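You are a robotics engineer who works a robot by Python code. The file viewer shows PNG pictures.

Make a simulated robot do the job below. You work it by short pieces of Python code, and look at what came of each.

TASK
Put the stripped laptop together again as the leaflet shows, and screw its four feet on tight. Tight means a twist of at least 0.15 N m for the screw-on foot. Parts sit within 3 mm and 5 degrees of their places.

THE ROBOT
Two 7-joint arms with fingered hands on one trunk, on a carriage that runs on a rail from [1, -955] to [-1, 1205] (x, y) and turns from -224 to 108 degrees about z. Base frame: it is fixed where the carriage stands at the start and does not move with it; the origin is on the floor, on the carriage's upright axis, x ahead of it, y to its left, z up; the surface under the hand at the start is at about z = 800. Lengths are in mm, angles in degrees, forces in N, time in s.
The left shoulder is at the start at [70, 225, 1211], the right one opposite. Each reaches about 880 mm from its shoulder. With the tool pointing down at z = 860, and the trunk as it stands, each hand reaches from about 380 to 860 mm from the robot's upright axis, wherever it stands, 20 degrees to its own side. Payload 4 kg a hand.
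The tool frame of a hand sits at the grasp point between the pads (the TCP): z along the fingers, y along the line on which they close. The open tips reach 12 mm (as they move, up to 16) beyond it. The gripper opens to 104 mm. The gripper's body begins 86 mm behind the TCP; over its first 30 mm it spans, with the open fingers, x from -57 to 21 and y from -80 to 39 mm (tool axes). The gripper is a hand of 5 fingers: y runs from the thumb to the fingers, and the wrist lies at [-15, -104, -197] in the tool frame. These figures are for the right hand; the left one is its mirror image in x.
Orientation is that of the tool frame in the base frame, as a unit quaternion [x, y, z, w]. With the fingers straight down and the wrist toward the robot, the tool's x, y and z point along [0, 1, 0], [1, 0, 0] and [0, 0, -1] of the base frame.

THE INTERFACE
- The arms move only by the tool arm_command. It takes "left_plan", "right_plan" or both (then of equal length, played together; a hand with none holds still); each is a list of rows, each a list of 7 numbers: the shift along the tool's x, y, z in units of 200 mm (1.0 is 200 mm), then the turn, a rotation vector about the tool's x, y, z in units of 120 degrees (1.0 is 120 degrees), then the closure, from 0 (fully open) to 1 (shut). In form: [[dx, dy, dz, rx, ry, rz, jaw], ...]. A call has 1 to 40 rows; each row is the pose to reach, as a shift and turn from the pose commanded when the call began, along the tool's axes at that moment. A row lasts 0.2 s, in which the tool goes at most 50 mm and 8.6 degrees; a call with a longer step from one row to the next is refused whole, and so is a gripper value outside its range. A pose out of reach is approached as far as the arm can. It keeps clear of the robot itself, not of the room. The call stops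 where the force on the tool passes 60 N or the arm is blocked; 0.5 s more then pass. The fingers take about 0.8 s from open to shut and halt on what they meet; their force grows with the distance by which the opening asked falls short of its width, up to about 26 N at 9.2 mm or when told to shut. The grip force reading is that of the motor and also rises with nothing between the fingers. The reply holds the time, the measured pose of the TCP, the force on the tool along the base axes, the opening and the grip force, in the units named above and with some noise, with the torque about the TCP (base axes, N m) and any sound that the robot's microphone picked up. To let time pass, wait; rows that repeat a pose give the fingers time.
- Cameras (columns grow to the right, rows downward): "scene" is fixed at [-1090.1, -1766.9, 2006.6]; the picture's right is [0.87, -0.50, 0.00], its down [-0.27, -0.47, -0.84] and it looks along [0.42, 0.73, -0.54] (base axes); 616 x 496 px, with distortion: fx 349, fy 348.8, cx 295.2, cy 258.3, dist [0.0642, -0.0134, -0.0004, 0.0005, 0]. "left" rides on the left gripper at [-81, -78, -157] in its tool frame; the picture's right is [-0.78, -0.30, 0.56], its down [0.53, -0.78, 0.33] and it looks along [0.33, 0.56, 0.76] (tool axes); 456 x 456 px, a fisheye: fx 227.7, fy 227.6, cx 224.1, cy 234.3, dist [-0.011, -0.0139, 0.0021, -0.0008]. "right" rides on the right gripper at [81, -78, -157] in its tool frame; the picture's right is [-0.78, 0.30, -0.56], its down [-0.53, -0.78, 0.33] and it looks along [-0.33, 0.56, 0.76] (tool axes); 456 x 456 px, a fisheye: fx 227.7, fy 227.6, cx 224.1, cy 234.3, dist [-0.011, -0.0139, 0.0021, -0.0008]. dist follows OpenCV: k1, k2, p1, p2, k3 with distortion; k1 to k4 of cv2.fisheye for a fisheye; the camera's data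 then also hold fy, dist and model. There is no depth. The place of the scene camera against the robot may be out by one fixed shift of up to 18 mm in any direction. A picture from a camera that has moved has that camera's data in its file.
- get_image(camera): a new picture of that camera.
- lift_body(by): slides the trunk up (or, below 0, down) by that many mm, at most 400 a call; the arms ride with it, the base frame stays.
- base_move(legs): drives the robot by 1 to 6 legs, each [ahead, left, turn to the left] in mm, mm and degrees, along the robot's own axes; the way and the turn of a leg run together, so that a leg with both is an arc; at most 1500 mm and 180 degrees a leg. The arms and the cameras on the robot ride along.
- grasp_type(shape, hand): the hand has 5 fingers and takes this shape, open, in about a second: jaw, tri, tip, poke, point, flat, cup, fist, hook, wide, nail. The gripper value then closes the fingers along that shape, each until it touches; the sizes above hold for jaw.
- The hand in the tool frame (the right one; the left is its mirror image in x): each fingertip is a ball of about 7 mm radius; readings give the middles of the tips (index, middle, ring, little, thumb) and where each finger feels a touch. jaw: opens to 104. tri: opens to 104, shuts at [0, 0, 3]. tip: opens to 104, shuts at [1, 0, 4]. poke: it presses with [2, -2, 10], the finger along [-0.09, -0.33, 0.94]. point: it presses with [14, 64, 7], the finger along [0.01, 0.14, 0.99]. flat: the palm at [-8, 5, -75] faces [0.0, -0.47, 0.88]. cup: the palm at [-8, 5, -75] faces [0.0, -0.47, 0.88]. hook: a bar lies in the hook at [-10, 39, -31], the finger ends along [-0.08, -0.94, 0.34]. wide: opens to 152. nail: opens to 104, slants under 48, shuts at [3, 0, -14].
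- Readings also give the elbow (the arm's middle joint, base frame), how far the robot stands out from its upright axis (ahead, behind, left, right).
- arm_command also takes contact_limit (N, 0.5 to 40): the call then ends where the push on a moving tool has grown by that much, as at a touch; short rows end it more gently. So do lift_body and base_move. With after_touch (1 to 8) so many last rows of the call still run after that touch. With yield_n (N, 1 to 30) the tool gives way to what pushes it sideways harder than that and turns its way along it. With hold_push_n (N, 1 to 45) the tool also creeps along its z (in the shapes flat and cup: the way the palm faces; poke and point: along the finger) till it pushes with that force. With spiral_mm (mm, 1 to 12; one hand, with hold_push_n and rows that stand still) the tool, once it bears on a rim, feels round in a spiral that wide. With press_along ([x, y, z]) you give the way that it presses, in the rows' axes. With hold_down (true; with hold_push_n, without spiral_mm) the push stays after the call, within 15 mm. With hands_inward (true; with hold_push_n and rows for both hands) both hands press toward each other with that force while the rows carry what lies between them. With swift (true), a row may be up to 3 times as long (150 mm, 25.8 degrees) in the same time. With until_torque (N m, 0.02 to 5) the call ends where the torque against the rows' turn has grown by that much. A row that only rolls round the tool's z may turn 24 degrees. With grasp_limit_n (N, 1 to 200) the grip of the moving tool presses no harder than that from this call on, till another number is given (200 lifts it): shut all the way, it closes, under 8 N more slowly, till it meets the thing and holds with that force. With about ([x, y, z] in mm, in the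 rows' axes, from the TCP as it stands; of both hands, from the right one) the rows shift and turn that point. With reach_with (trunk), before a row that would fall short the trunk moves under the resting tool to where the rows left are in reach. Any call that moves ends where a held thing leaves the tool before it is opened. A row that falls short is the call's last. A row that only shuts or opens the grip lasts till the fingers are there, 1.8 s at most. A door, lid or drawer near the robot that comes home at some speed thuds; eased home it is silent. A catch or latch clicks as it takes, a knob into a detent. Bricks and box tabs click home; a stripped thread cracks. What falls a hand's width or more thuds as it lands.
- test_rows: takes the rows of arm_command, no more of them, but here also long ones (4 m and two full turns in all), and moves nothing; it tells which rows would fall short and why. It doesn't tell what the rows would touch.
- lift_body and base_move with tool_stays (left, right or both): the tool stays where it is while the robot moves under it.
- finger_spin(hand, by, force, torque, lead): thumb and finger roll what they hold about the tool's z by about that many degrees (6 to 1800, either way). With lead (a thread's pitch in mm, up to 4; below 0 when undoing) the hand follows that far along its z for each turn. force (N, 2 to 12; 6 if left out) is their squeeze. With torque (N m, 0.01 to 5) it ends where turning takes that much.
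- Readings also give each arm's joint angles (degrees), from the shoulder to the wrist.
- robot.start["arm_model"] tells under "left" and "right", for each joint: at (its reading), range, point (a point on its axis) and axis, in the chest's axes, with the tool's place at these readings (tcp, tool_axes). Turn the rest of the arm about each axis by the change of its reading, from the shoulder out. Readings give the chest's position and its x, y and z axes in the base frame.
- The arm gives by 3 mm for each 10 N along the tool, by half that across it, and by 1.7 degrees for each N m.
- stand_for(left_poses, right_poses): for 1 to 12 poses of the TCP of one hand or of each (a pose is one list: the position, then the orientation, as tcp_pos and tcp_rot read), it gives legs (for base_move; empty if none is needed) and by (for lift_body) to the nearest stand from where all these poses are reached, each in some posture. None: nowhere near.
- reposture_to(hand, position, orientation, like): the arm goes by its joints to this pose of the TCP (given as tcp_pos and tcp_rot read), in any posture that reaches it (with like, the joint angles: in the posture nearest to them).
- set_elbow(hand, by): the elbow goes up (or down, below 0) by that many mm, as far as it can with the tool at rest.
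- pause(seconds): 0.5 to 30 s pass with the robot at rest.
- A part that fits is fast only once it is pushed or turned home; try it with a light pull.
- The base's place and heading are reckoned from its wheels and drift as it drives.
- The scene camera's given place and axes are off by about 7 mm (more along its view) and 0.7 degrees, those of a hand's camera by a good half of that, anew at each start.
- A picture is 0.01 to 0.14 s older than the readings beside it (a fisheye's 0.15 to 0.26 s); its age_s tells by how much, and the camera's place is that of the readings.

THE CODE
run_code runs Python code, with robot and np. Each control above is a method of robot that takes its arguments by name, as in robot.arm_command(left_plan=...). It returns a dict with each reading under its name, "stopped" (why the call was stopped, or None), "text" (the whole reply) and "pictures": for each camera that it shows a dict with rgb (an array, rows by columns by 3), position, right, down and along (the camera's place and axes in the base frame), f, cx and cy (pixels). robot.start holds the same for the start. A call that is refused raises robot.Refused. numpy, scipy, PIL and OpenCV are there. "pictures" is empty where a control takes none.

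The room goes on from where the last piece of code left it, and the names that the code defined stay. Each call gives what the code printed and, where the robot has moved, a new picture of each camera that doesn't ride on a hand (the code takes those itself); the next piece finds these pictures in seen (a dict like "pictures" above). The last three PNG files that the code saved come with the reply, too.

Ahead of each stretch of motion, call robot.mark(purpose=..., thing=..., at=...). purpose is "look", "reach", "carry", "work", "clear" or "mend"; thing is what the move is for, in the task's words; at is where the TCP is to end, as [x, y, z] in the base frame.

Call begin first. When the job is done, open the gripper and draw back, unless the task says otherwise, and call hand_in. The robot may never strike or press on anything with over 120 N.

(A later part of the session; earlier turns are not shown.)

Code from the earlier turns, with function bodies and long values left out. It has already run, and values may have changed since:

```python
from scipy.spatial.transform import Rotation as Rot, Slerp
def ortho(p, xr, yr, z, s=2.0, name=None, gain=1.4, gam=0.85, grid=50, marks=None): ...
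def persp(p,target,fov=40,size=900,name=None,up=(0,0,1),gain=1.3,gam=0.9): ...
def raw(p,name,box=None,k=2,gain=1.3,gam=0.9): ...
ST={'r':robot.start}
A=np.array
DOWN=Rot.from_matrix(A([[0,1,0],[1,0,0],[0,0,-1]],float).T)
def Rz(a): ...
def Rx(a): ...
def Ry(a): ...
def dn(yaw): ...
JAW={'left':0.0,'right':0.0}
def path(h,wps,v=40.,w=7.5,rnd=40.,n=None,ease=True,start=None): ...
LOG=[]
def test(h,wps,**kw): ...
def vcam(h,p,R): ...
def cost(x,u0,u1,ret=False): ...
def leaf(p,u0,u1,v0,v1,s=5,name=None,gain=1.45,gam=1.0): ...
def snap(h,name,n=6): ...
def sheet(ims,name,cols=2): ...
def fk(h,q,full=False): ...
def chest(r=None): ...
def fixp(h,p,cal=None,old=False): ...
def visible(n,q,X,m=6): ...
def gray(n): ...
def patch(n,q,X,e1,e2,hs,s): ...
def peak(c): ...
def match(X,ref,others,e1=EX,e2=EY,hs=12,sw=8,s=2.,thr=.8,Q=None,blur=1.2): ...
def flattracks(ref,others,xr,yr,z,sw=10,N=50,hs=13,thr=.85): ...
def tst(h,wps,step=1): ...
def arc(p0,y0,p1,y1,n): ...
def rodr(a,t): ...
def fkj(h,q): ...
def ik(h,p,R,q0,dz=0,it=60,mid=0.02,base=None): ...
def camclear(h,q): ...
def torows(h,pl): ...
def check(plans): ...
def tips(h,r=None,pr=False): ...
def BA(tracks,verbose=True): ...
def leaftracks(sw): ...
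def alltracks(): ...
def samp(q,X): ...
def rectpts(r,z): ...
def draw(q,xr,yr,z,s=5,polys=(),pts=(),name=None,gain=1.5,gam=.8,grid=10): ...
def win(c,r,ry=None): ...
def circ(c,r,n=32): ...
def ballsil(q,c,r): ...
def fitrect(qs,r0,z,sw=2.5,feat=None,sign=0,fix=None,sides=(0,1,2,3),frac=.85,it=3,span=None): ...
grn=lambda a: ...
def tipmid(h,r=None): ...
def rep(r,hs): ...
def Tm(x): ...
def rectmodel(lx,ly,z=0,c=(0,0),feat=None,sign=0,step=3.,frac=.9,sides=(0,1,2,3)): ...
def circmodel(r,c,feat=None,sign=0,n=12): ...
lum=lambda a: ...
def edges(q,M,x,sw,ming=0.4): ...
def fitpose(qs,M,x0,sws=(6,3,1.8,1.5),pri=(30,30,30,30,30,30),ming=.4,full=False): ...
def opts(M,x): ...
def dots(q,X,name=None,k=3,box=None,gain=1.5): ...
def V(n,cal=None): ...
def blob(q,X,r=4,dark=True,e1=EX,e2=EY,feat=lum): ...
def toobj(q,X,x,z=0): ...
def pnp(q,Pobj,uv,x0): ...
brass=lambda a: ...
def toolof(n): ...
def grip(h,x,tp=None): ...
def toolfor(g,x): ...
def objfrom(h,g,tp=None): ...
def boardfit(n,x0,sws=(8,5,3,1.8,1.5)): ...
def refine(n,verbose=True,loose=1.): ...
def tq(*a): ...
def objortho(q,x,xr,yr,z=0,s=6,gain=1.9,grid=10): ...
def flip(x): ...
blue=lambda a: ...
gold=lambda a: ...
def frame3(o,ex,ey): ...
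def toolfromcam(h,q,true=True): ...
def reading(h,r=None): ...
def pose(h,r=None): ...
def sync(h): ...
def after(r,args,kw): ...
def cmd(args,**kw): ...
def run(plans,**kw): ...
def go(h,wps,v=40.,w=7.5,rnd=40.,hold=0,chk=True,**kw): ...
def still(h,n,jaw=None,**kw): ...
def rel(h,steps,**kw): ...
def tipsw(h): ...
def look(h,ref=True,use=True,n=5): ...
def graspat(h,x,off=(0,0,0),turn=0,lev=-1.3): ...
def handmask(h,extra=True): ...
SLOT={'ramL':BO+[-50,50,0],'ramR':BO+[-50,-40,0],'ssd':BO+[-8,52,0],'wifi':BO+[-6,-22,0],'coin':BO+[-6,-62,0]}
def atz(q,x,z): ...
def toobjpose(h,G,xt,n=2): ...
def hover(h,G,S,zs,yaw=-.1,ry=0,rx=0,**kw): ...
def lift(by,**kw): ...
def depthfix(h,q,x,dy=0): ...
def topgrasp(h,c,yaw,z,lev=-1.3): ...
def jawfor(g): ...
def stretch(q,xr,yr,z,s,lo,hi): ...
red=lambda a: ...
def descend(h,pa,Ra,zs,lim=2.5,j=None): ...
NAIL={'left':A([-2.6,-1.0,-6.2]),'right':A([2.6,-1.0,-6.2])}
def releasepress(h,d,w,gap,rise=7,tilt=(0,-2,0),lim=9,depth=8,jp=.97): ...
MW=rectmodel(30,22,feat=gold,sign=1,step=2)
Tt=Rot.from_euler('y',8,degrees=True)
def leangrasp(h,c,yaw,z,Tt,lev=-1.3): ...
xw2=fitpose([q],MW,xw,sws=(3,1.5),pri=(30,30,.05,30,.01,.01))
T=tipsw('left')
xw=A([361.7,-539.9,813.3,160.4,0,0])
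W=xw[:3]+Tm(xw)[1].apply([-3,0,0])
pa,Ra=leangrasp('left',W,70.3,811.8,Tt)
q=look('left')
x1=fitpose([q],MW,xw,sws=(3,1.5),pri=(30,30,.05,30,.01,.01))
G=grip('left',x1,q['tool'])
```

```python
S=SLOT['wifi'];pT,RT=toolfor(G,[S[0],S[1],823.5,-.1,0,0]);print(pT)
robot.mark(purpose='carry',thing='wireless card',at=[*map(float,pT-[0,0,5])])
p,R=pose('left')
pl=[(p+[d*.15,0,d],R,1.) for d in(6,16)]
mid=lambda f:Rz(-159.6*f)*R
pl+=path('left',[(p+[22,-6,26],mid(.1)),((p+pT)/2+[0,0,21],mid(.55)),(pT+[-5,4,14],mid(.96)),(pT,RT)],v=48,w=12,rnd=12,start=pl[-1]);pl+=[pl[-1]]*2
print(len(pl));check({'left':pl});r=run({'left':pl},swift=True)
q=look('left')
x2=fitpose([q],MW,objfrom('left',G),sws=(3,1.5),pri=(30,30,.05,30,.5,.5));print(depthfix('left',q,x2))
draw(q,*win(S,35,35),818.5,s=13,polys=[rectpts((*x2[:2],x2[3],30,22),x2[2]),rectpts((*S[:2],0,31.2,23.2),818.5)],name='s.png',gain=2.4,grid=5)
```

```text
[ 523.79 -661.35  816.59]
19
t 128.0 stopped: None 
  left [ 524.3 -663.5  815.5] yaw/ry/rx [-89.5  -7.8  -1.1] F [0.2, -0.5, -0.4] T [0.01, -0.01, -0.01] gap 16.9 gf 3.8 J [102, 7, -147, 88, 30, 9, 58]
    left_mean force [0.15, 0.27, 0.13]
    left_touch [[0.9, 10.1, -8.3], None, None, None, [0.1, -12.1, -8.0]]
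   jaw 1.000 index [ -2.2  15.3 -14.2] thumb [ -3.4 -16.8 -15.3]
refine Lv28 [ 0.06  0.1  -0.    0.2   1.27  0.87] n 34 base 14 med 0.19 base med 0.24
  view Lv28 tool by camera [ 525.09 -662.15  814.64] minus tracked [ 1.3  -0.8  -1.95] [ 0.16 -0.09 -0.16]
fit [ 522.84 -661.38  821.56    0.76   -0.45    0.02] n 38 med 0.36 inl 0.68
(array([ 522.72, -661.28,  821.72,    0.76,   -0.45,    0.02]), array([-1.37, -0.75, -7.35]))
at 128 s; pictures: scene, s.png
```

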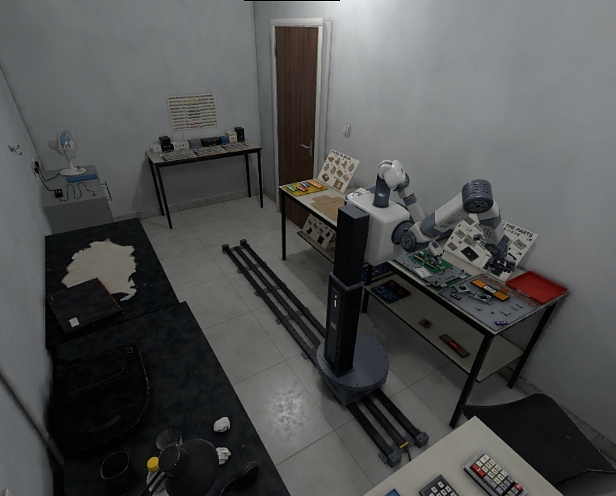

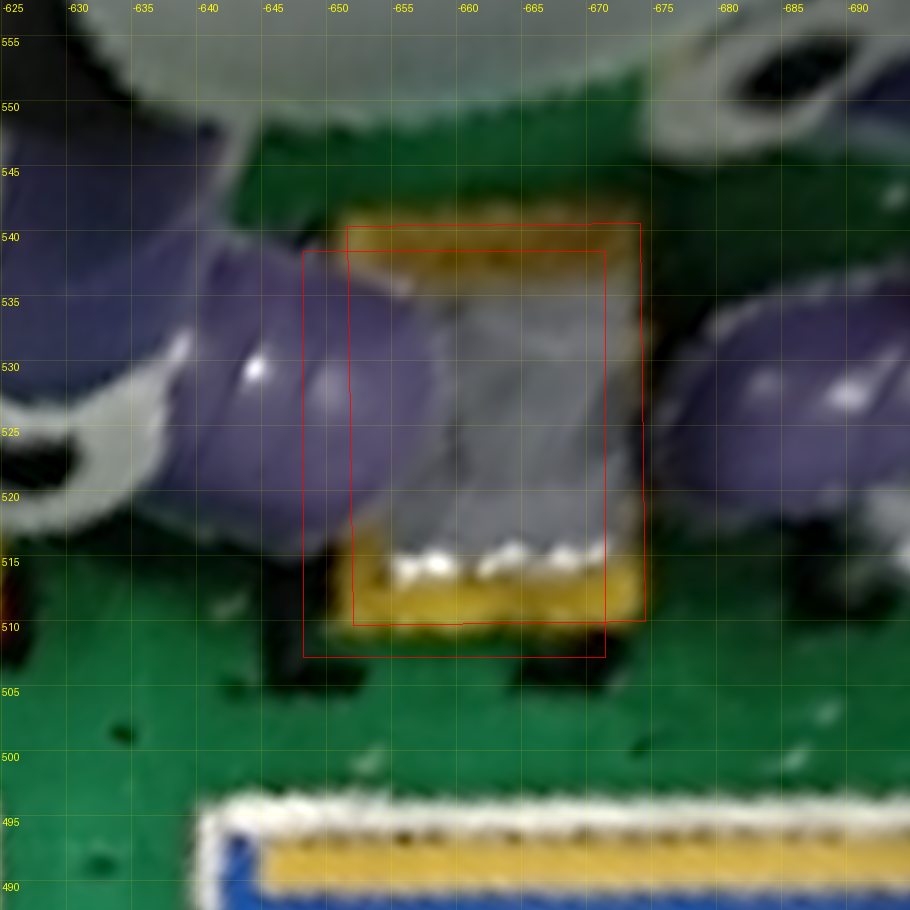

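```python
d=A([-.6,1.4,0]);w=(0,0,-.8)
r=rel('left',[(d+[0,0,-z],w,None) for z in(0,1.5,3,4.5,6)],contact_limit=2.5)
q=look('left')
x2=fitpose([q],MW,objfrom('left',G),sws=(3,1.5),pri=(30,30,.05,30,.5,.5))
draw(q,*win(S,35,35),818.5,s=13,polys=[rectpts((*S[:2],0,31.2,23.2),818.5)],name='s.png',gain=2.6,grid=5)
```

```text
t 129.6 stopped: stopped in row 5 (left hand): the force on the tool changed by as much as was asked; the commanded pose now lies on the row's line, as far along as the tool got 
  left [ 523.2 -660.4  812.7] yaw/ry/rx [-90.2  -7.8  -1. ] F [0.2, 0.3, 0.5] T [0.0, -0.02, -0.01] gap 16.9 gf 3.6 J [101, 7, -147, 88, 29, 10, 58]
    left_touch [[0.7, 9.6, -8.5], None, None, None, [-0.9, -11.8, -7.2]]
   jaw 1.000 index [ -2.2  15.3 -14.2] thumb [ -1.7 -17.6 -14.8]
refine Lv29 [ 0.04  0.15  0.12  0.27 -0.54  2.06] n 32 base 14 med 0.17 base med 0.2
  view Lv29 tool by camera [ 524.11 -661.02  812.16] minus tracked [ 0.83 -1.07 -0.87] [-0.12 -0.02  0.11]
fit [ 522.27 -660.68  819.08   -2.52   -0.33    0.05] n 40 med 0.29 inl 0.68
at 130 s; pictures: scene, s.png
```

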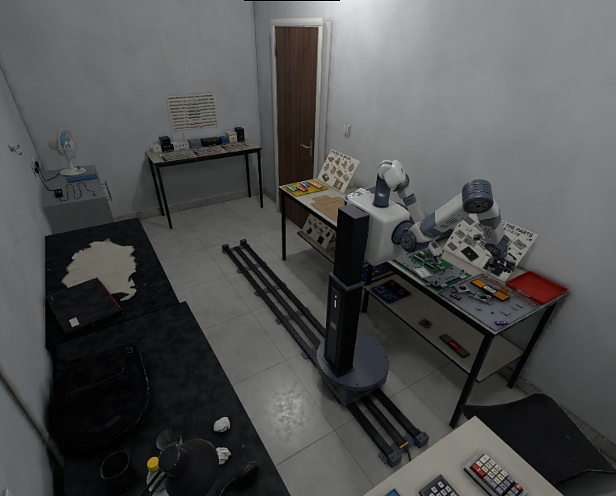

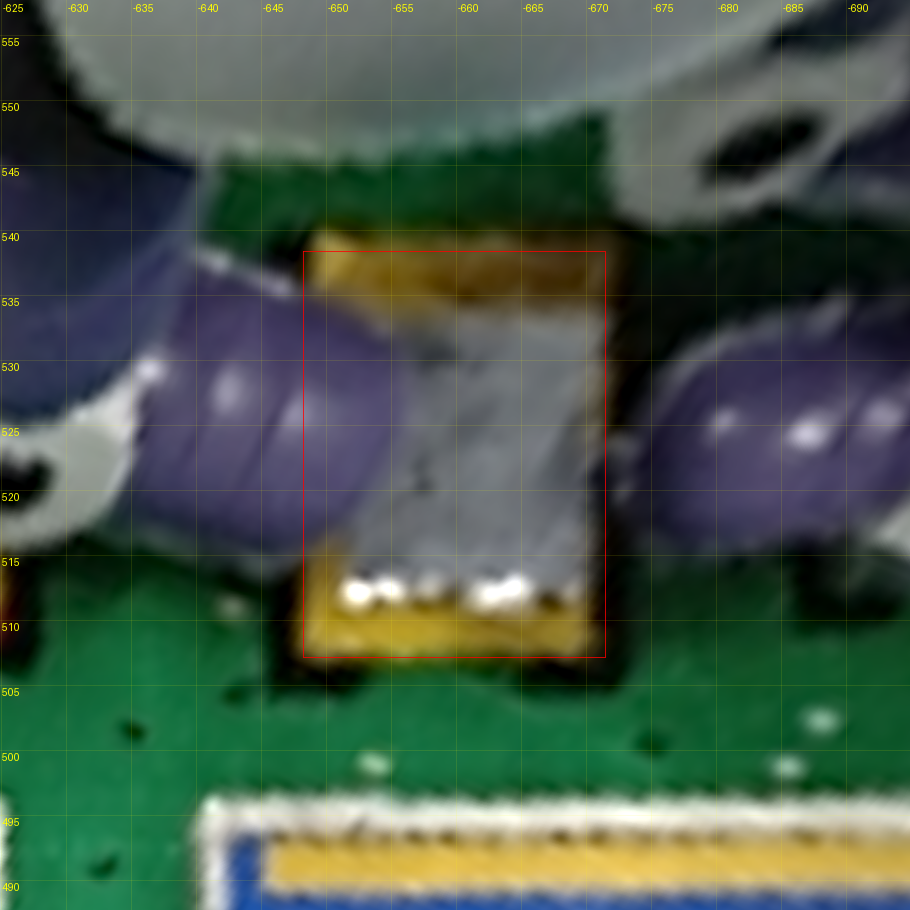

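```python
d=A([-.6,.2,0]);w=(0,0,2.2)
r=rel('left',[(d,w,None),(d,w,None),(d,w,jawfor(27)),(d+[0,0,4],w,jawfor(27)),(d+[0,0,8],w,jawfor(27)),(d+[0,0,8],w,jawfor(27))])
q=look('left')
x2=fitpose([q],MW,[S[0],S[1],818,0,0,0],sws=(2,1.5),pri=(30,30,.05,30,.5,.5))
draw(q,*win(S,35,35),818.5,s=13,polys=[rectpts((*S[:2],0,31.2,23.2),818.5)],name='s.png',gain=2.6,grid=5)
```

```text
t 131.9 stopped: None 
  left [ 523.8 -660.1  822.3] yaw/ry/rx [-88.   -7.8  -0.8] F [-0.7, 0.0, 0.0] T [0.05, -0.03, 0.0] gap 27.5 gf 0.0 J [103, 8, -147, 90, 30, 8, 59]
   jaw 0.736 index [ -1.6  20.7 -14.6] thumb [ -2.2 -21.8 -15.3]
refine Lv30 [-0.03  0.14 -0.01  0.91  0.13  0.19] n 35 base 15 med 0.19 base med 0.23
  view Lv30 tool by camera [ 524.84 -660.19  820.55] minus tracked [1.33 0.63 0.38] [-0.01  0.02  0.02]
fit [ 522.07 -660.59  818.     -0.14   -0.24   -0.19] n 38 med 0.32 inl 0.58
at 132 s; pictures: scene, s.png
```

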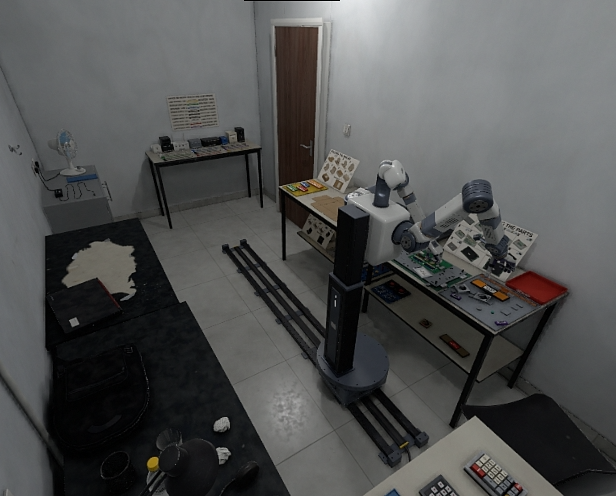

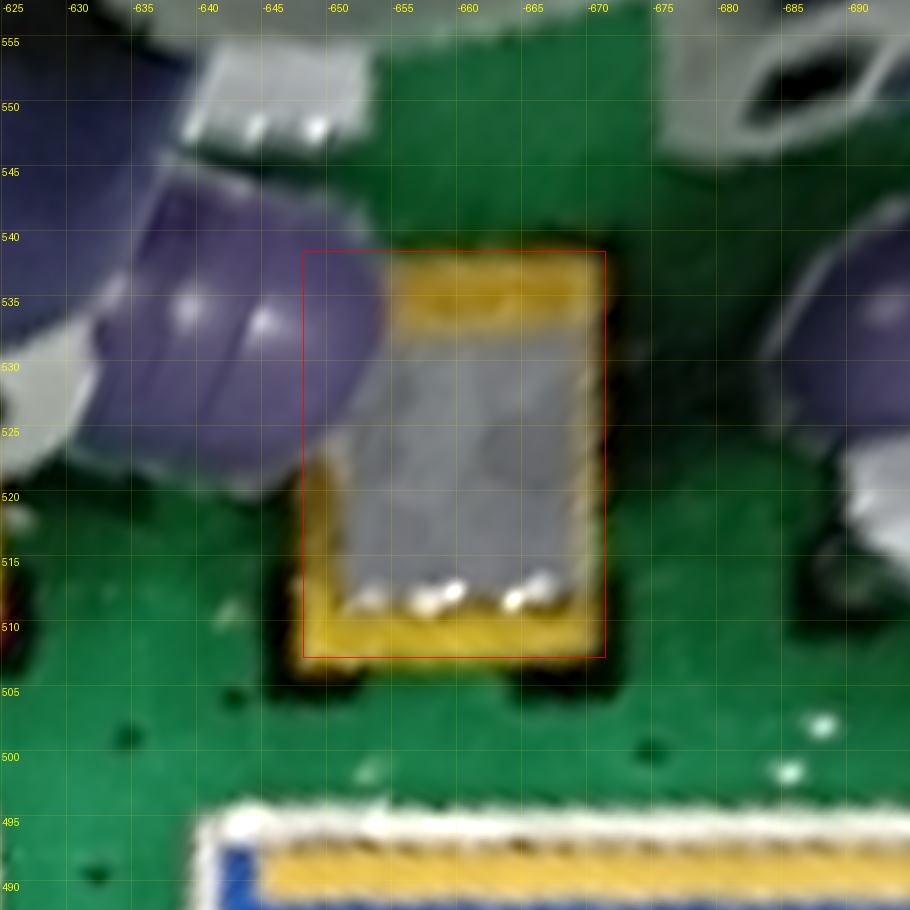

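```python
robot.mark(purpose='work',thing='wireless card',at=[524,-660,812])
d=A([-.5,-.3,0])
r=rel('left',[(d*.5,(-1,0,0),.85),(d+[0,0,-1],(-2.5,0,0),.97)]+[(d+[0,0,-z],(-2.5,0,0),.97) for z in np.arange(2.5,15,1.5)],contact_limit=9)
q=look('left');print(tipsw('left')[[0,4]])
draw(q,*win(S,35,35),818.5,s=13,polys=[rectpts((*S[:2],0,31.2,23.2),818.5)],name='s.png',gain=2.6,grid=5)
R5=snap('right','R5',8);refine('R5')
sheet([draw(V(n),(400,560),(-1080,-840),819,s=3.2,grid=20) for n in('R1','R2','R4','R5')],'r.png')
sheet([persp(V(n),(480,-950,815),fov=f,size=700,gain=1.9) for n,f in(('Lv3',55),('Lv5',45),('LI',40),('R4',50))],'l.png')
```

```text
t 134.9 stopped: stopped in row 11 (left hand): the force on the tool changed by as much as was asked; the commanded pose now lies on the row's line, as far along as the tool got ['heard: snap']
  left [ 522.8 -663.2  812.5] yaw/ry/rx [-88.2  -7.9  -3.3] F [0.0, 0.7, 1.4] T [0.01, 0.03, -0.02] gap 3.8 gf 3.2 J [99, 11, -144, 89, 29, 8, 57]
    left_touch [[-7.1, 7.9, -8.3], None, None, None, [-6.1, -11.6, -8.2]]
   jaw 0.970 index [ -4.3   6.8 -14.6] thumb [ -3.   -8.8 -16.3]
refine Lv31 [-0.02  0.17  0.08  0.41 -0.53  0.92] n 36 base 15 med 0.19 base med 0.31
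  view Lv31 tool by camera [ 524.64 -662.47  811.74] minus tracked [ 1.   -0.16 -0.57] [-0.13 -0.    0.2 ]
[[ 518.66 -668.59  826.05]
 [ 519.13 -652.87  826.9 ]]
refine R5 [-0.03 -0.02  0.14 -0.81 -0.78  1.29] n 66 base 13 med 0.15 base med 0.1
at 135 s; pictures: scene, s.png, r.png, l.png
```

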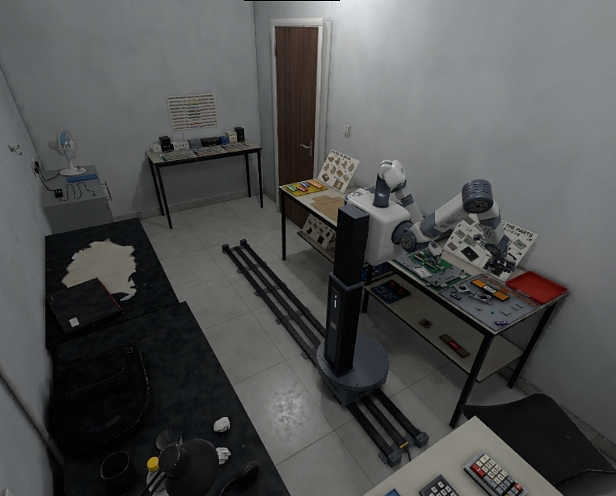

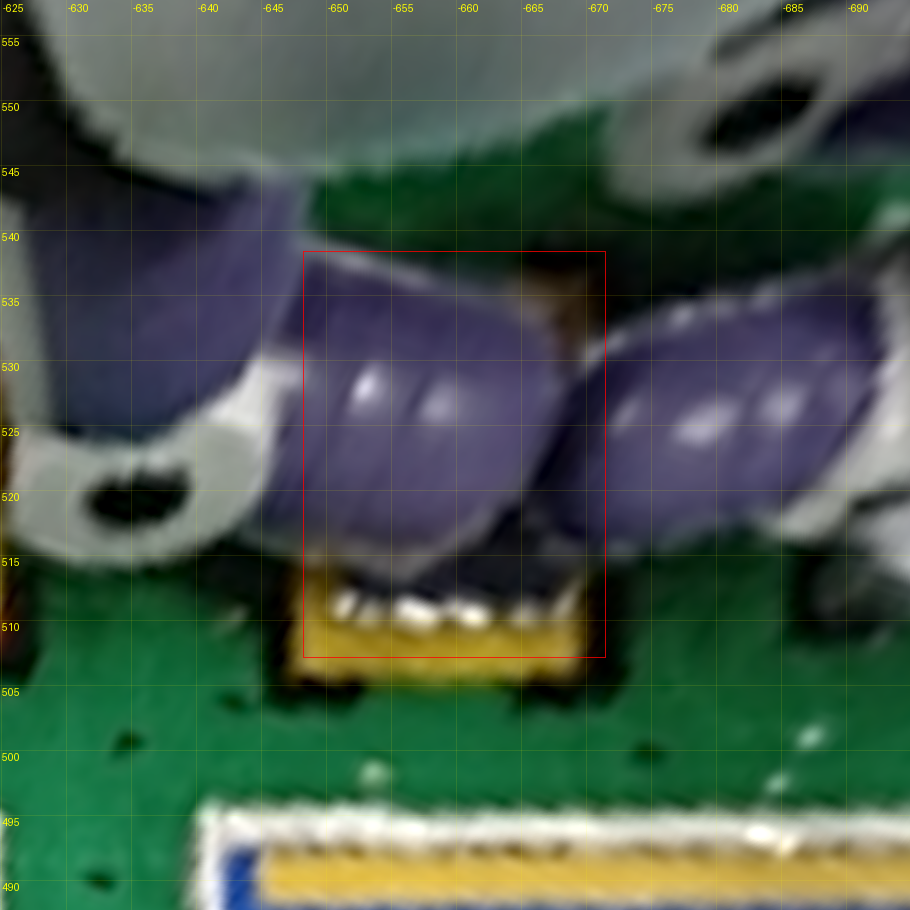

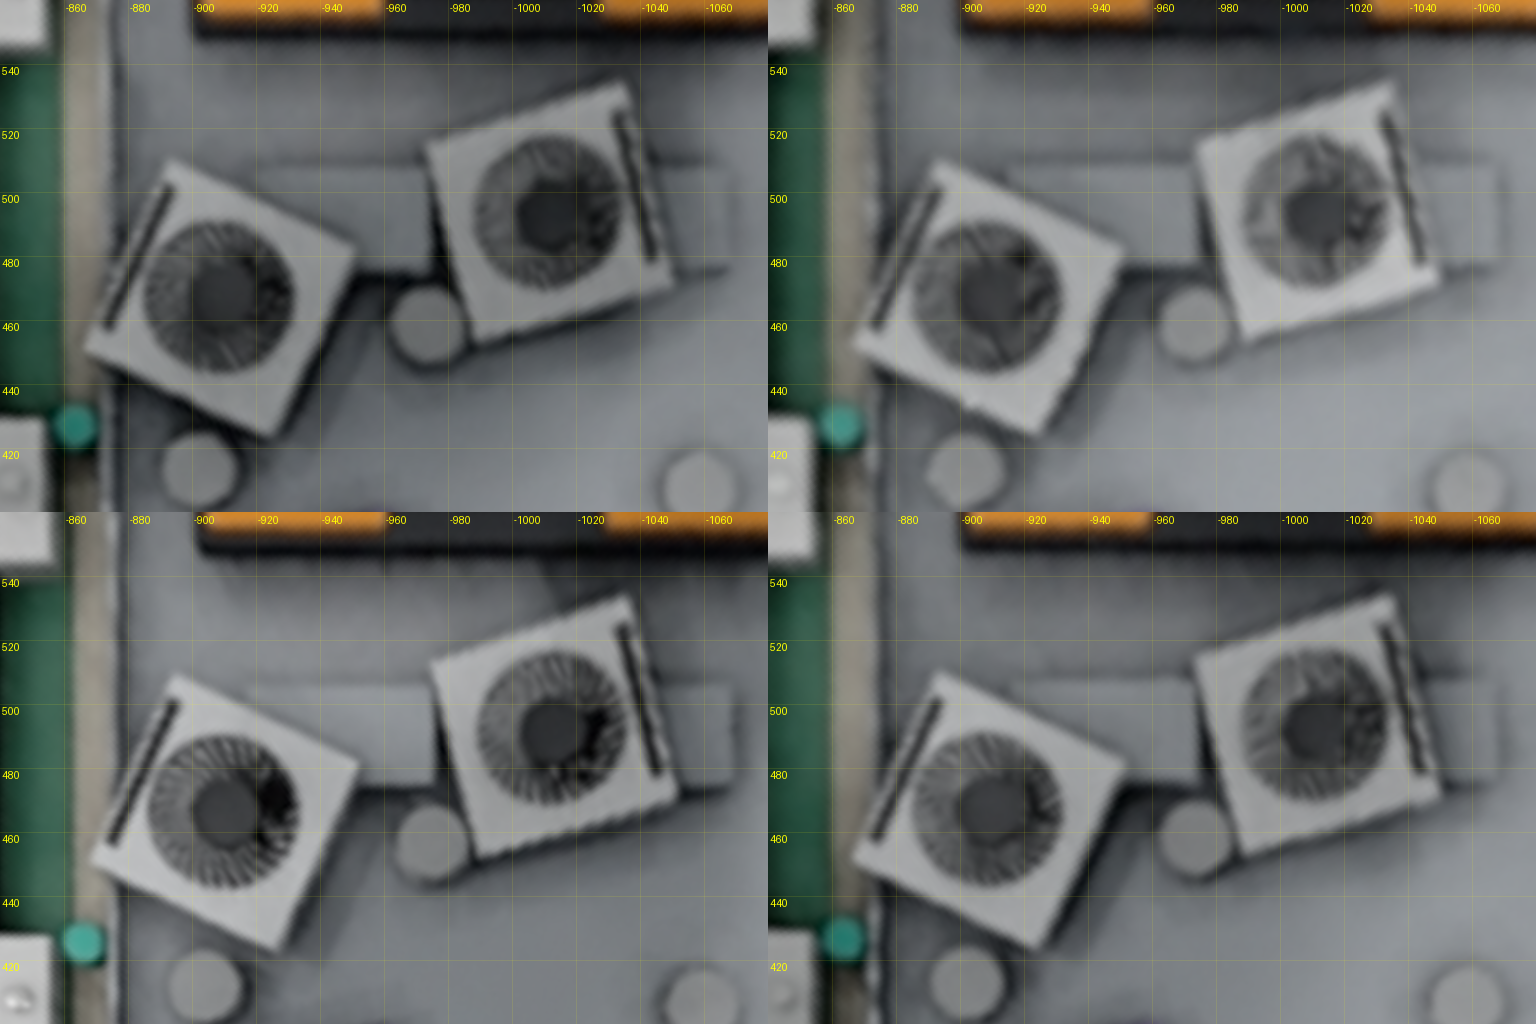

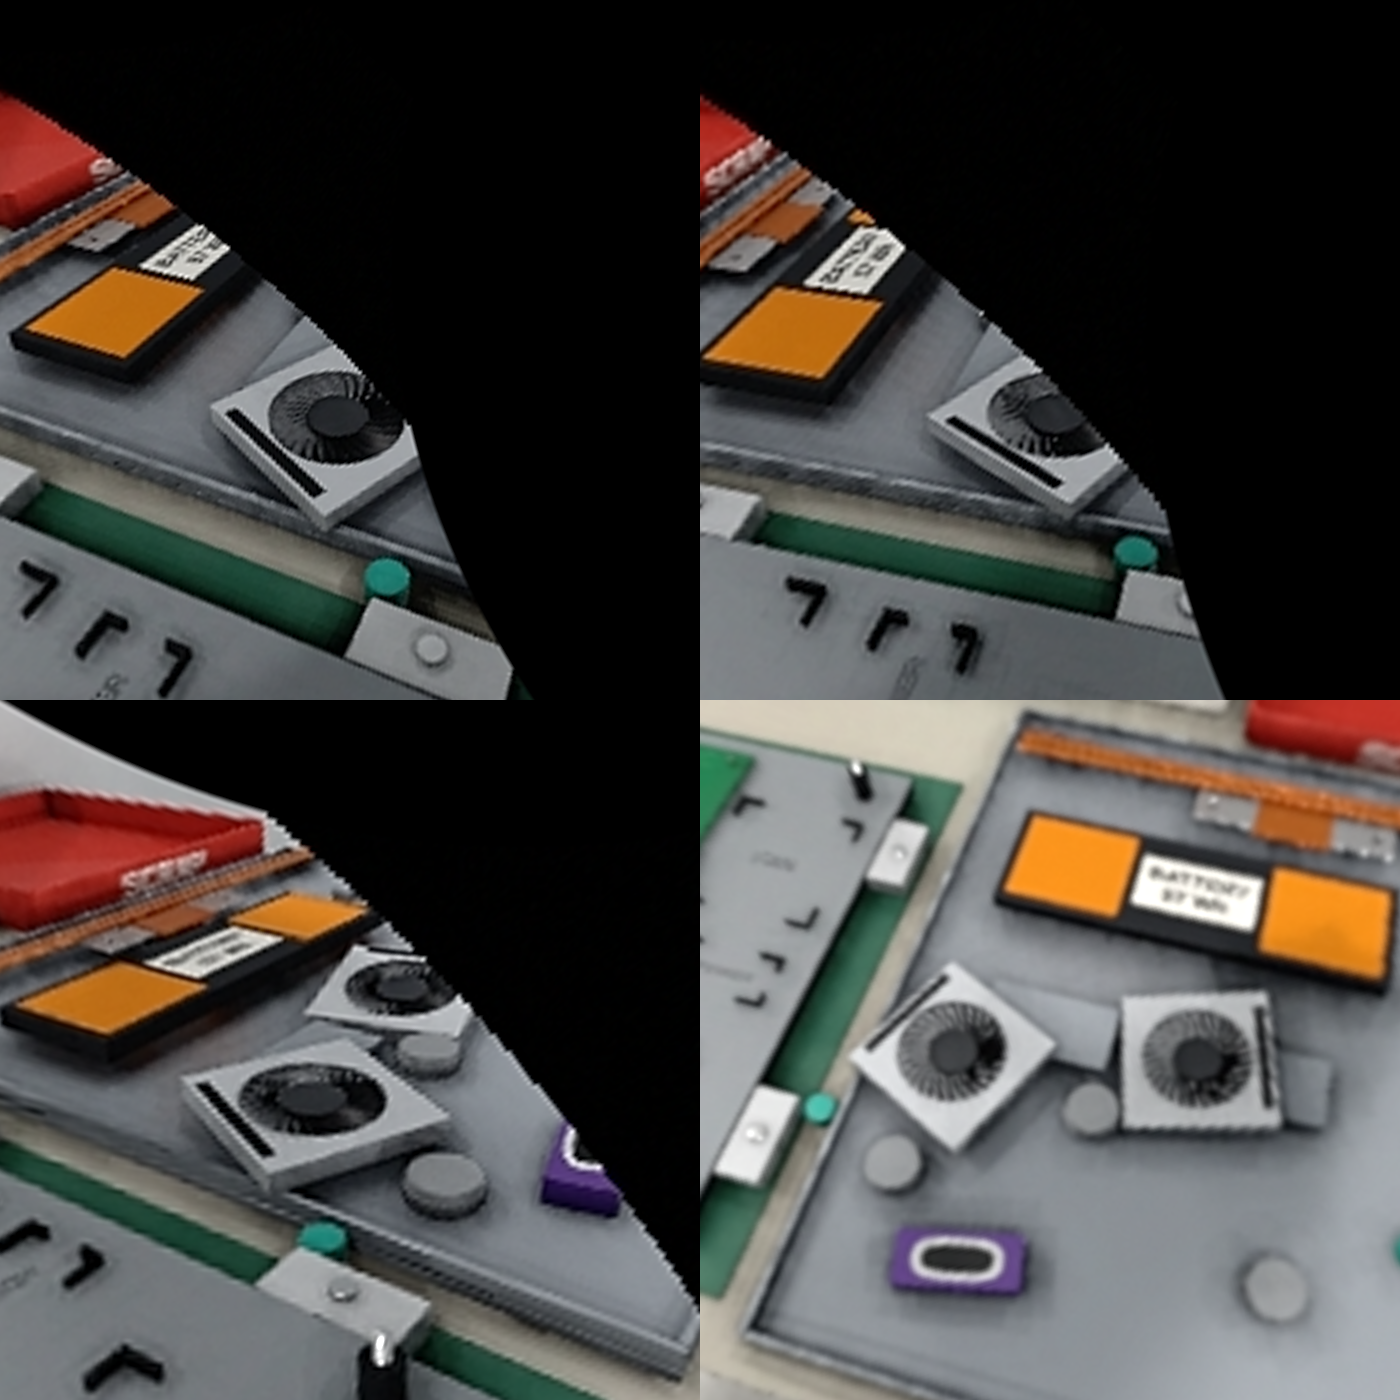

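```python
MF=rectmodel(64,64,sign=1,step=3)
vs=[V(n) for n in('R1','R2','R5','LI','Lv3','Lv5')]
for z in(819,821): print(fitrect([V('R5')],(467,-909,65,64,64),z,sign=1),fitrect([V('R5')],(493,-1012,-73.5,64,64),z,sign=1))
xf1=fitpose(vs,MF,[467,-909,820,65,0,0],sws=(3,1.5));xf2=fitpose(vs[:4],MF,[493,-1012,820,-73.5,0,0],sws=(3,1.5))
sheet([draw(V(n),(445,600),(-835,-735),816,s=5,gain=1.9) for n in('LH','Lv3','LA')]+[draw(V(n),(445,600),(-540,-440),816,s=5,gain=1.9) for n in('LD','Lv25','Lv12')],'s.png',cols=3)
p0=pose('right')[0]
print(tst('right',arc(p0,0,(467,-909,860),65,5)+[((467,-909,822),dn(65))]+arc((467,-909,860),65,(546,-785,860),0,5)+[((546,-785,822),dn(0))]+arc((546,-785,870),0,(493,-1012,860),-73.5,5)+[((493,-1012,822),dn(-73.5))]+arc((493,-1012,870),-73.5,(546,-490,870),0,8)+[((546,-490,822),dn(0))]))
```

```text
(array([ 466.6 , -908.64,   64.43,   66.44,   65.23]), 0.17) (array([  493.41, -1011.81,   -74.65,    65.46,    64.49]), 0.4)
(array([ 465.88, -909.09,   64.44,   66.1 ,   64.89]), 0.18) (array([  492.55, -1011.7 ,   -74.72,    65.02,    64.12]), 0.4)
fit [ 466.97 -908.21  818.52   64.72   -2.13    0.05] n 374 med 0.16 inl 0.99
fit [  493.45 -1011.69   818.39   -76.43    -2.75    -8.67] n 252 med 0.18 inl 1.00
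right hand would fall short: row 10, 11, 12, 13, 14, 15, 18, 19, 20, 21, 22, 23, 24, 25, 26, 27 (row 10: joint 1, 2 at its end (1 is at the shoulder); short by 10.0 mm and 4.0 degrees; the last pose is in reach with the trunk moved by 50.0 mm; with reach_with the robot looks for a place from which the rows are in reach)
at 135 s; pictures: scene, s.png
```

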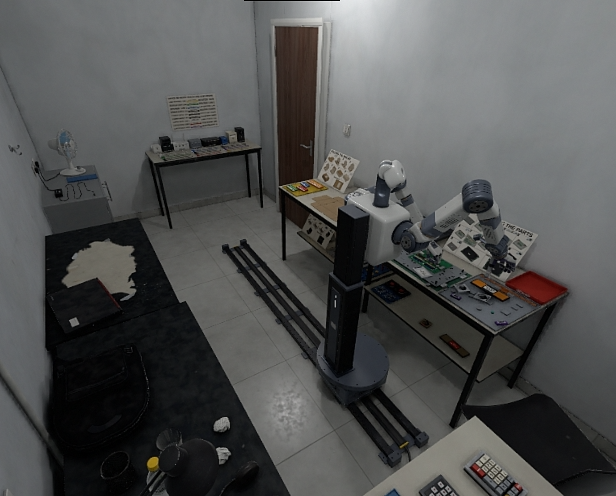

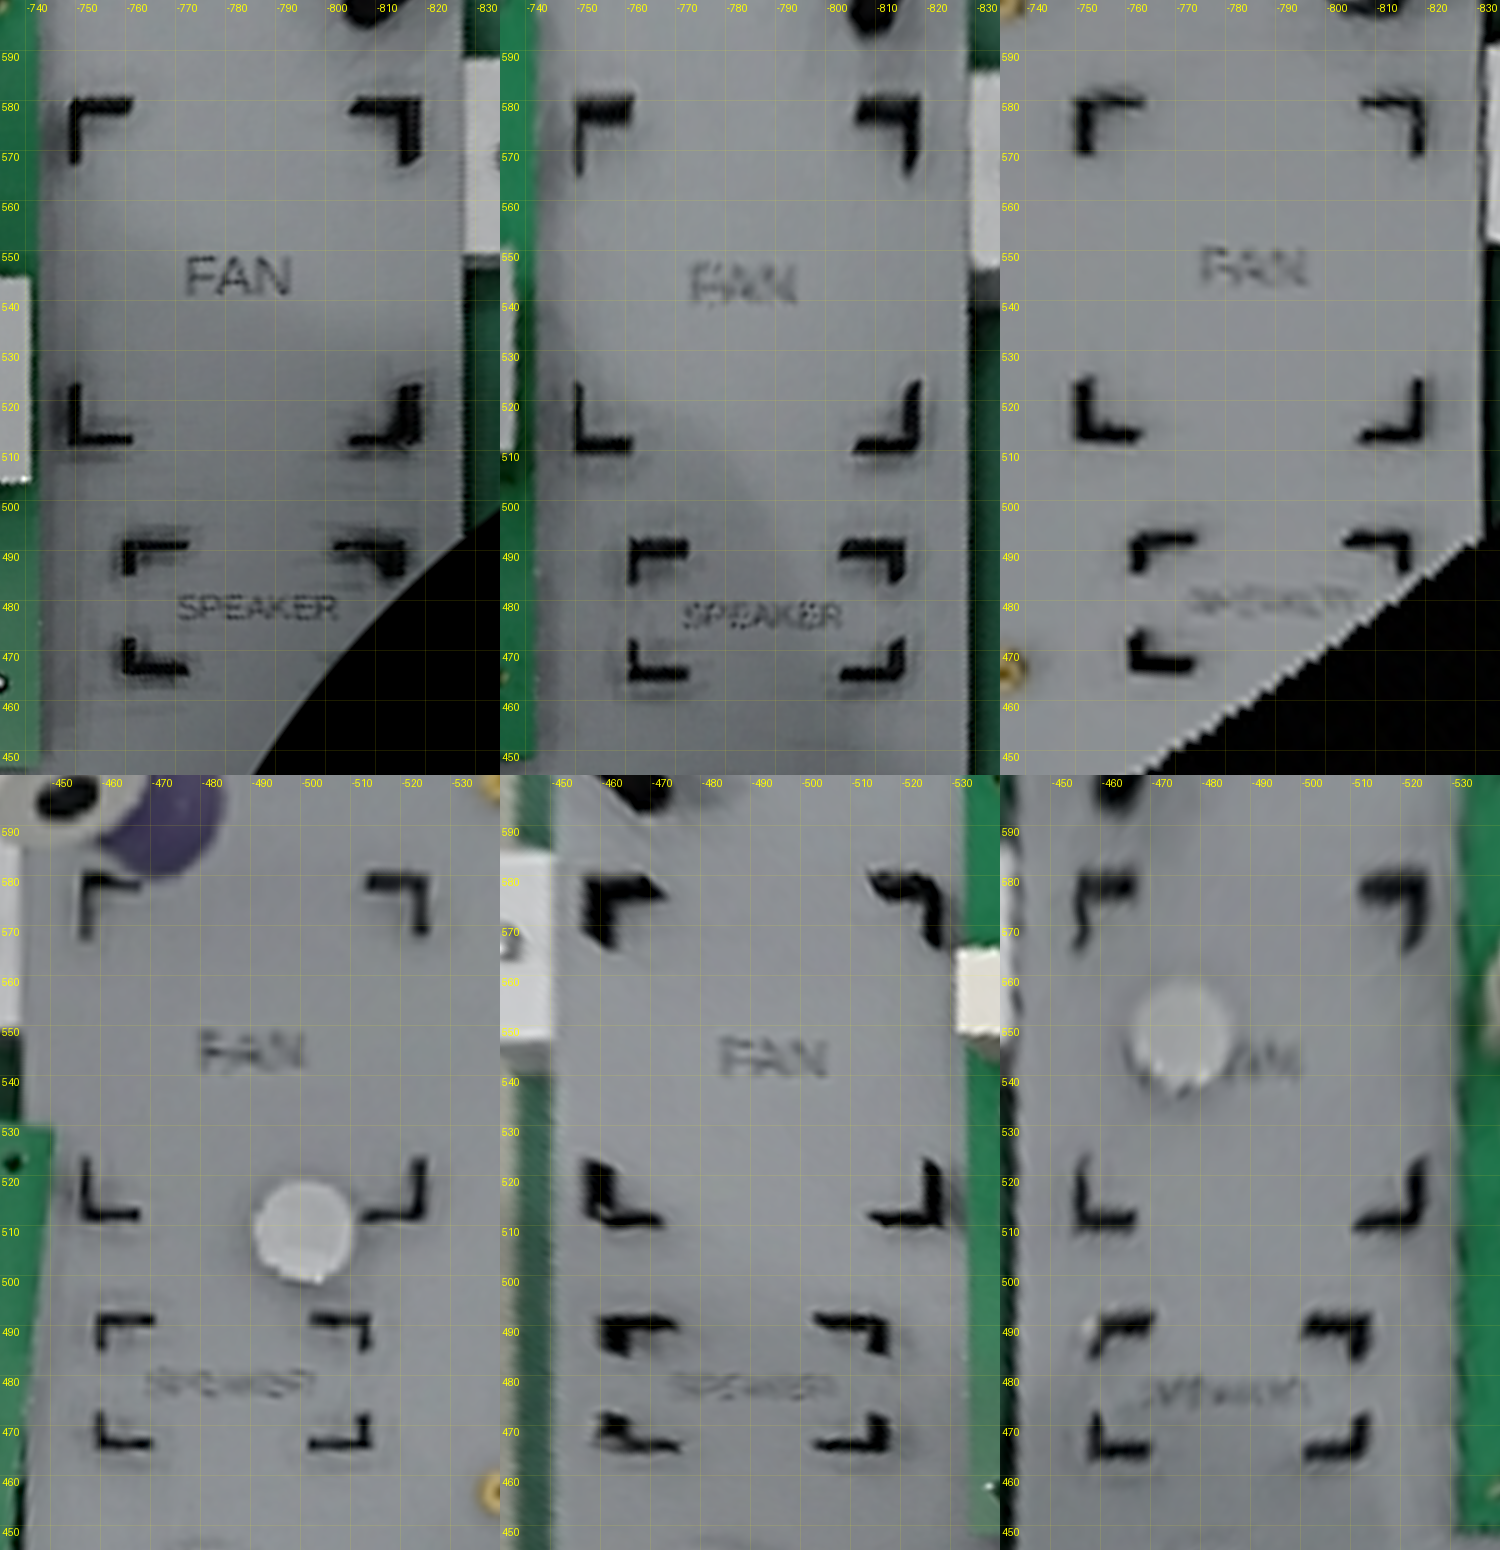

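```python
for q0 in([45,50,-70,110,50,-40,10],[30,30,-50,110,30,-50,10]):
    qq=q0
    for P_,y in(((467,-909,880),65),((467,-909,822),65),((546,-785,822),0),((493,-1012,822),-73.5),((493,-1012,822),16.5),((546,-490,822),0),((546,-490,822),90),((670,-1025,822),0),((585,-638,822),0),((400,-1185,815),40)):
        qq,e,el=ik('right',P_,dn(y),qq);print(P_,y,np.round(qq),round(e,1),np.round(el))
    print()
```

```text
(467, -909, 880) 65 [ 48.  70. -63. 108.  96. -51. -40.] 0.0 [  165. -1173.  1127.]
(467, -909, 822) 65 [ 37.  65. -57. 103.  92. -49. -44.] 0.0 [  163. -1162.  1091.]
(546, -785, 822) 0 [ 39.  37. -59. 107.  21. -75.  58.] 0.0 [  247. -1054.  1000.]
(493, -1012, 822) -73.5 [  39.   53.  -58.  105.   26. -103.  114.] 0.0 [  205. -1123.  1048.]
(493, -1012, 822) 16.5 [ 39.  76. -65. 106.  58. -34.  22.] 0.0 [  129. -1185.  1138.]
(546, -490, 822) 0 [ 55.  -6. -80.  74.  17. -83.  77.] 0.0 [ 342. -810. 1019.]
(546, -490, 822) 90 [ 61.   0. -76.  59.  82. -57. -43.] 0.0 [ 365. -846. 1050.]
(670, -1025, 822) 0 [ 53.  48. -61.  69.  55. -46.  21.] 0.0 [  256. -1105.  1074.]
(585, -638, 822) 0 [ 53.  16. -73.  88.  20. -78.  68.] 0.0 [ 331. -937. 1014.]
(400, -1185, 815) 40 [ 35.  90. -71.  82. 142. -39. -84.] 0.0 [   76. -1199.  1197.]

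(467, -909, 880) 65 [ 36.  66. -47. 108.  92. -57. -39.] 0.0 [  158. -1167.  1098.]
(467, -909, 822) 65 [ 30.  62. -47. 103.  89. -53. -44.] 0.0 [  155. -1155.  1070.]
(546, -785, 822) 0 [ 35.  35. -53. 107.  19. -76.  54.] 0.0 [  236. -1043.   981.]
(493, -1012, 822) -73.5 [  32.   49.  -47.  105.   21. -106.  108.] 0.0 [  194. -1110.  1020.]
(493, -1012, 822) 16.5 [ 33.  75. -57. 106.  58. -36.  20.] 0.0 [  124. -1184.  1129.]
(546, -490, 822) 0 [ 54.  -6. -78.  74.  15. -83.  75.] 0.0 [ 339. -809. 1015.]
(546, -490, 822) 90 [ 61.   0. -75.  59.  82. -57. -43.] 0.0 [ 365. -846. 1050.]
(670, -1025, 822) 0 [ 52.  48. -60.  69.  55. -46.  21.] 0.0 [  256. -1105.  1073.]
(585, -638, 822) 0 [ 53.  15. -73.  88.  20. -78.  68.] 0.0 [ 331. -937. 1013.]
(400, -1185, 815) 40 [ 35.  90. -71.  82. 142. -39. -84.] 0.0 [   76. -1199.  1197.]
at 135 s; pictures: none, as the robot has not moved
```

```python
def shape(h,s):
    r=robot.grasp_type(shape=s,hand=h);ST['r']=r;JAW[h]=0.;rep(r,[h]);print(r[h+'_fingertips']);return r
def repost(h,p,R,like=None):
    r=robot.reposture_to(hand=h,position=[*map(float,p)],orientation=[*map(float,R.as_quat())],**({'like':[*map(float,like)]} if like is not None else {}))
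    ST['r']=r;LOG.append(r['text']);rep(r,[h]);sync(h);return r
robot.mark(purpose='clear',thing='wireless card',at=[500,-320,900])
p,R=pose('left')
r=go('left',[(p+[0,3,45],R,.9),([500,-320,900],dn(-75),.5)],v=45,rnd=25)
robot.mark(purpose='reach',thing='fan',at=[467,-908,822])
shape('right','tri')
r=repost('right',(465,-908,880),dn(64.5),[46,68,-62,107,95,-50,-40])
```

```text
t 137.5 stopped: None 
  left [ 501.6 -318.4  902.2] yaw/ry/rx [-75.2   0.   -0. ] F [0.8, -0.1, 0.3] T [0.0, 0.0, 0.01] gap 52.2 gf 0.0 J [106, 67, -132, 96, -46, 44, 107]
   jaw 0.500 index [  0.4  32.9 -11.5] thumb [  0.  -33.6 -11.6]
t 138.4 stopped: None 
  right [  404.8 -1068.4  1040. ] yaw/ry/rx [-1.3  0.2  0. ] F [-0.7, -0.2, -0.3] T [0.0, 0.02, 0.04] gap 102.4 gf 0.0 J [-4, 145, -33, 128, 32, 0, 102]
[[7.5, 58.1, 2.9], [-8.9, 59.3, 3.6], [-24.3, -7.2, -50.9], [-35.8, -9.8, -54.6], [-0.1, -59.4, 1.2]]
t 141.8 stopped: None 
  right [ 464.6 -907.4  880.1] yaw/ry/rx [64.7 -0.1 -0. ] F [0.7, 1.0, 0.7] T [-0.01, 0.0, -0.02] gap 102.4 gf 0.0 J [44, 69, -58, 108, 94, -52, -39]
at 142 s; pictures: scene
```

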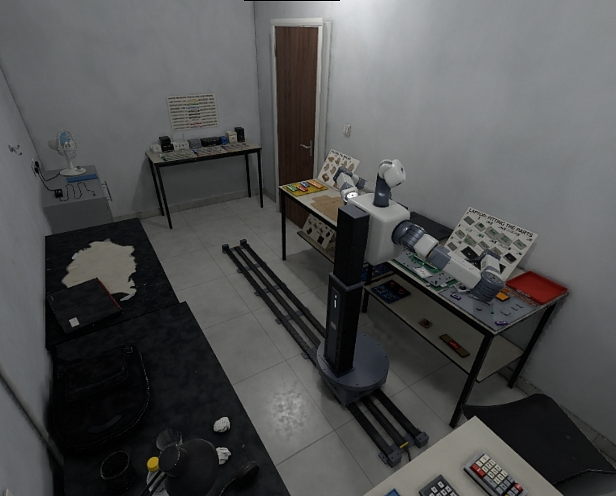

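```python
r=go('right',[((466,-908,846),dn(64.6),.25)],v=25,hold=2);print(r['right_fingertips'])
q=look('right');qL=look('left',use=False)
x1=fitpose([q],MF,xf1,sws=(4,2,1.5),pri=(30,30,.1,30,.5,.5))
x1=fitpose([q,V('LI'),V('Lv3'),V('Lv5'),V('R5')],MF,xf1,sws=(3,2,1.5))
T=tipsw('right');raw(q,'r.png')
draw(q,*win(x1,70),x1[2],s=7,polys=[opts([(c,) for c in rectpts((0,0,0,64,64),0)],x1)]+[ballsil(q,T[k],7.3) for k in(0,1,4)],name='s.png')
ortho(qL,(340,640),(-860,-420),815,s=3,name='l.png',grid=0,gain=1.6)
```

```text
t 143.1 stopped: None 
  right [ 466.7 -910.   847.3] yaw/ry/rx [64.7 -0.1 -0. ] F [0.9, -0.6, 0.9] T [-0.03, 0.0, 0.02] gap 76.2 gf 0.1 J [40, 67, -59, 105, 93, -49, -42]
    right_mean force [0.27, 0.48, 0.16]
   jaw 0.250 index [ 8.8 42.8  5.4] thumb [  0.4 -40.7   4. ]
[[8.8, 42.8, 5.4], [-9.4, 42.7, 3.4], [-24.9, -7.1, -56.8], [-35.4, -8.3, -63.3], [0.4, -40.7, 4.0]]
refine Rv32 [-0.05  0.06  0.13 -1.49 -0.5   0.55] n 46 base 13 med 0.31 base med 0.33
  view Rv32 tool by camera [ 464.23 -909.08  845.84] minus tracked [-1.77 -1.08 -0.16] [-0.08  0.07  0.13]
refine Lv33 [ 0.06  0.05 -0.    0.19  1.93 -0.64] n 60 base 13 med 0.18 base med 0.18
  view Lv33 tool by camera [ 503.35 -317.33  900.67] minus tracked [3.35 2.67 0.67] [ 0.04 -0.05 -0.22]
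fit [ 466.98 -908.89  818.54   65.2    -2.43    0.45] n 74 med 0.19 inl 0.93
fit [ 467.22 -908.57  818.11   64.96   -2.35    0.04] n 296 med 0.19 inl 0.95
at 143 s; pictures: scene, r.png, s.png, l.png
```

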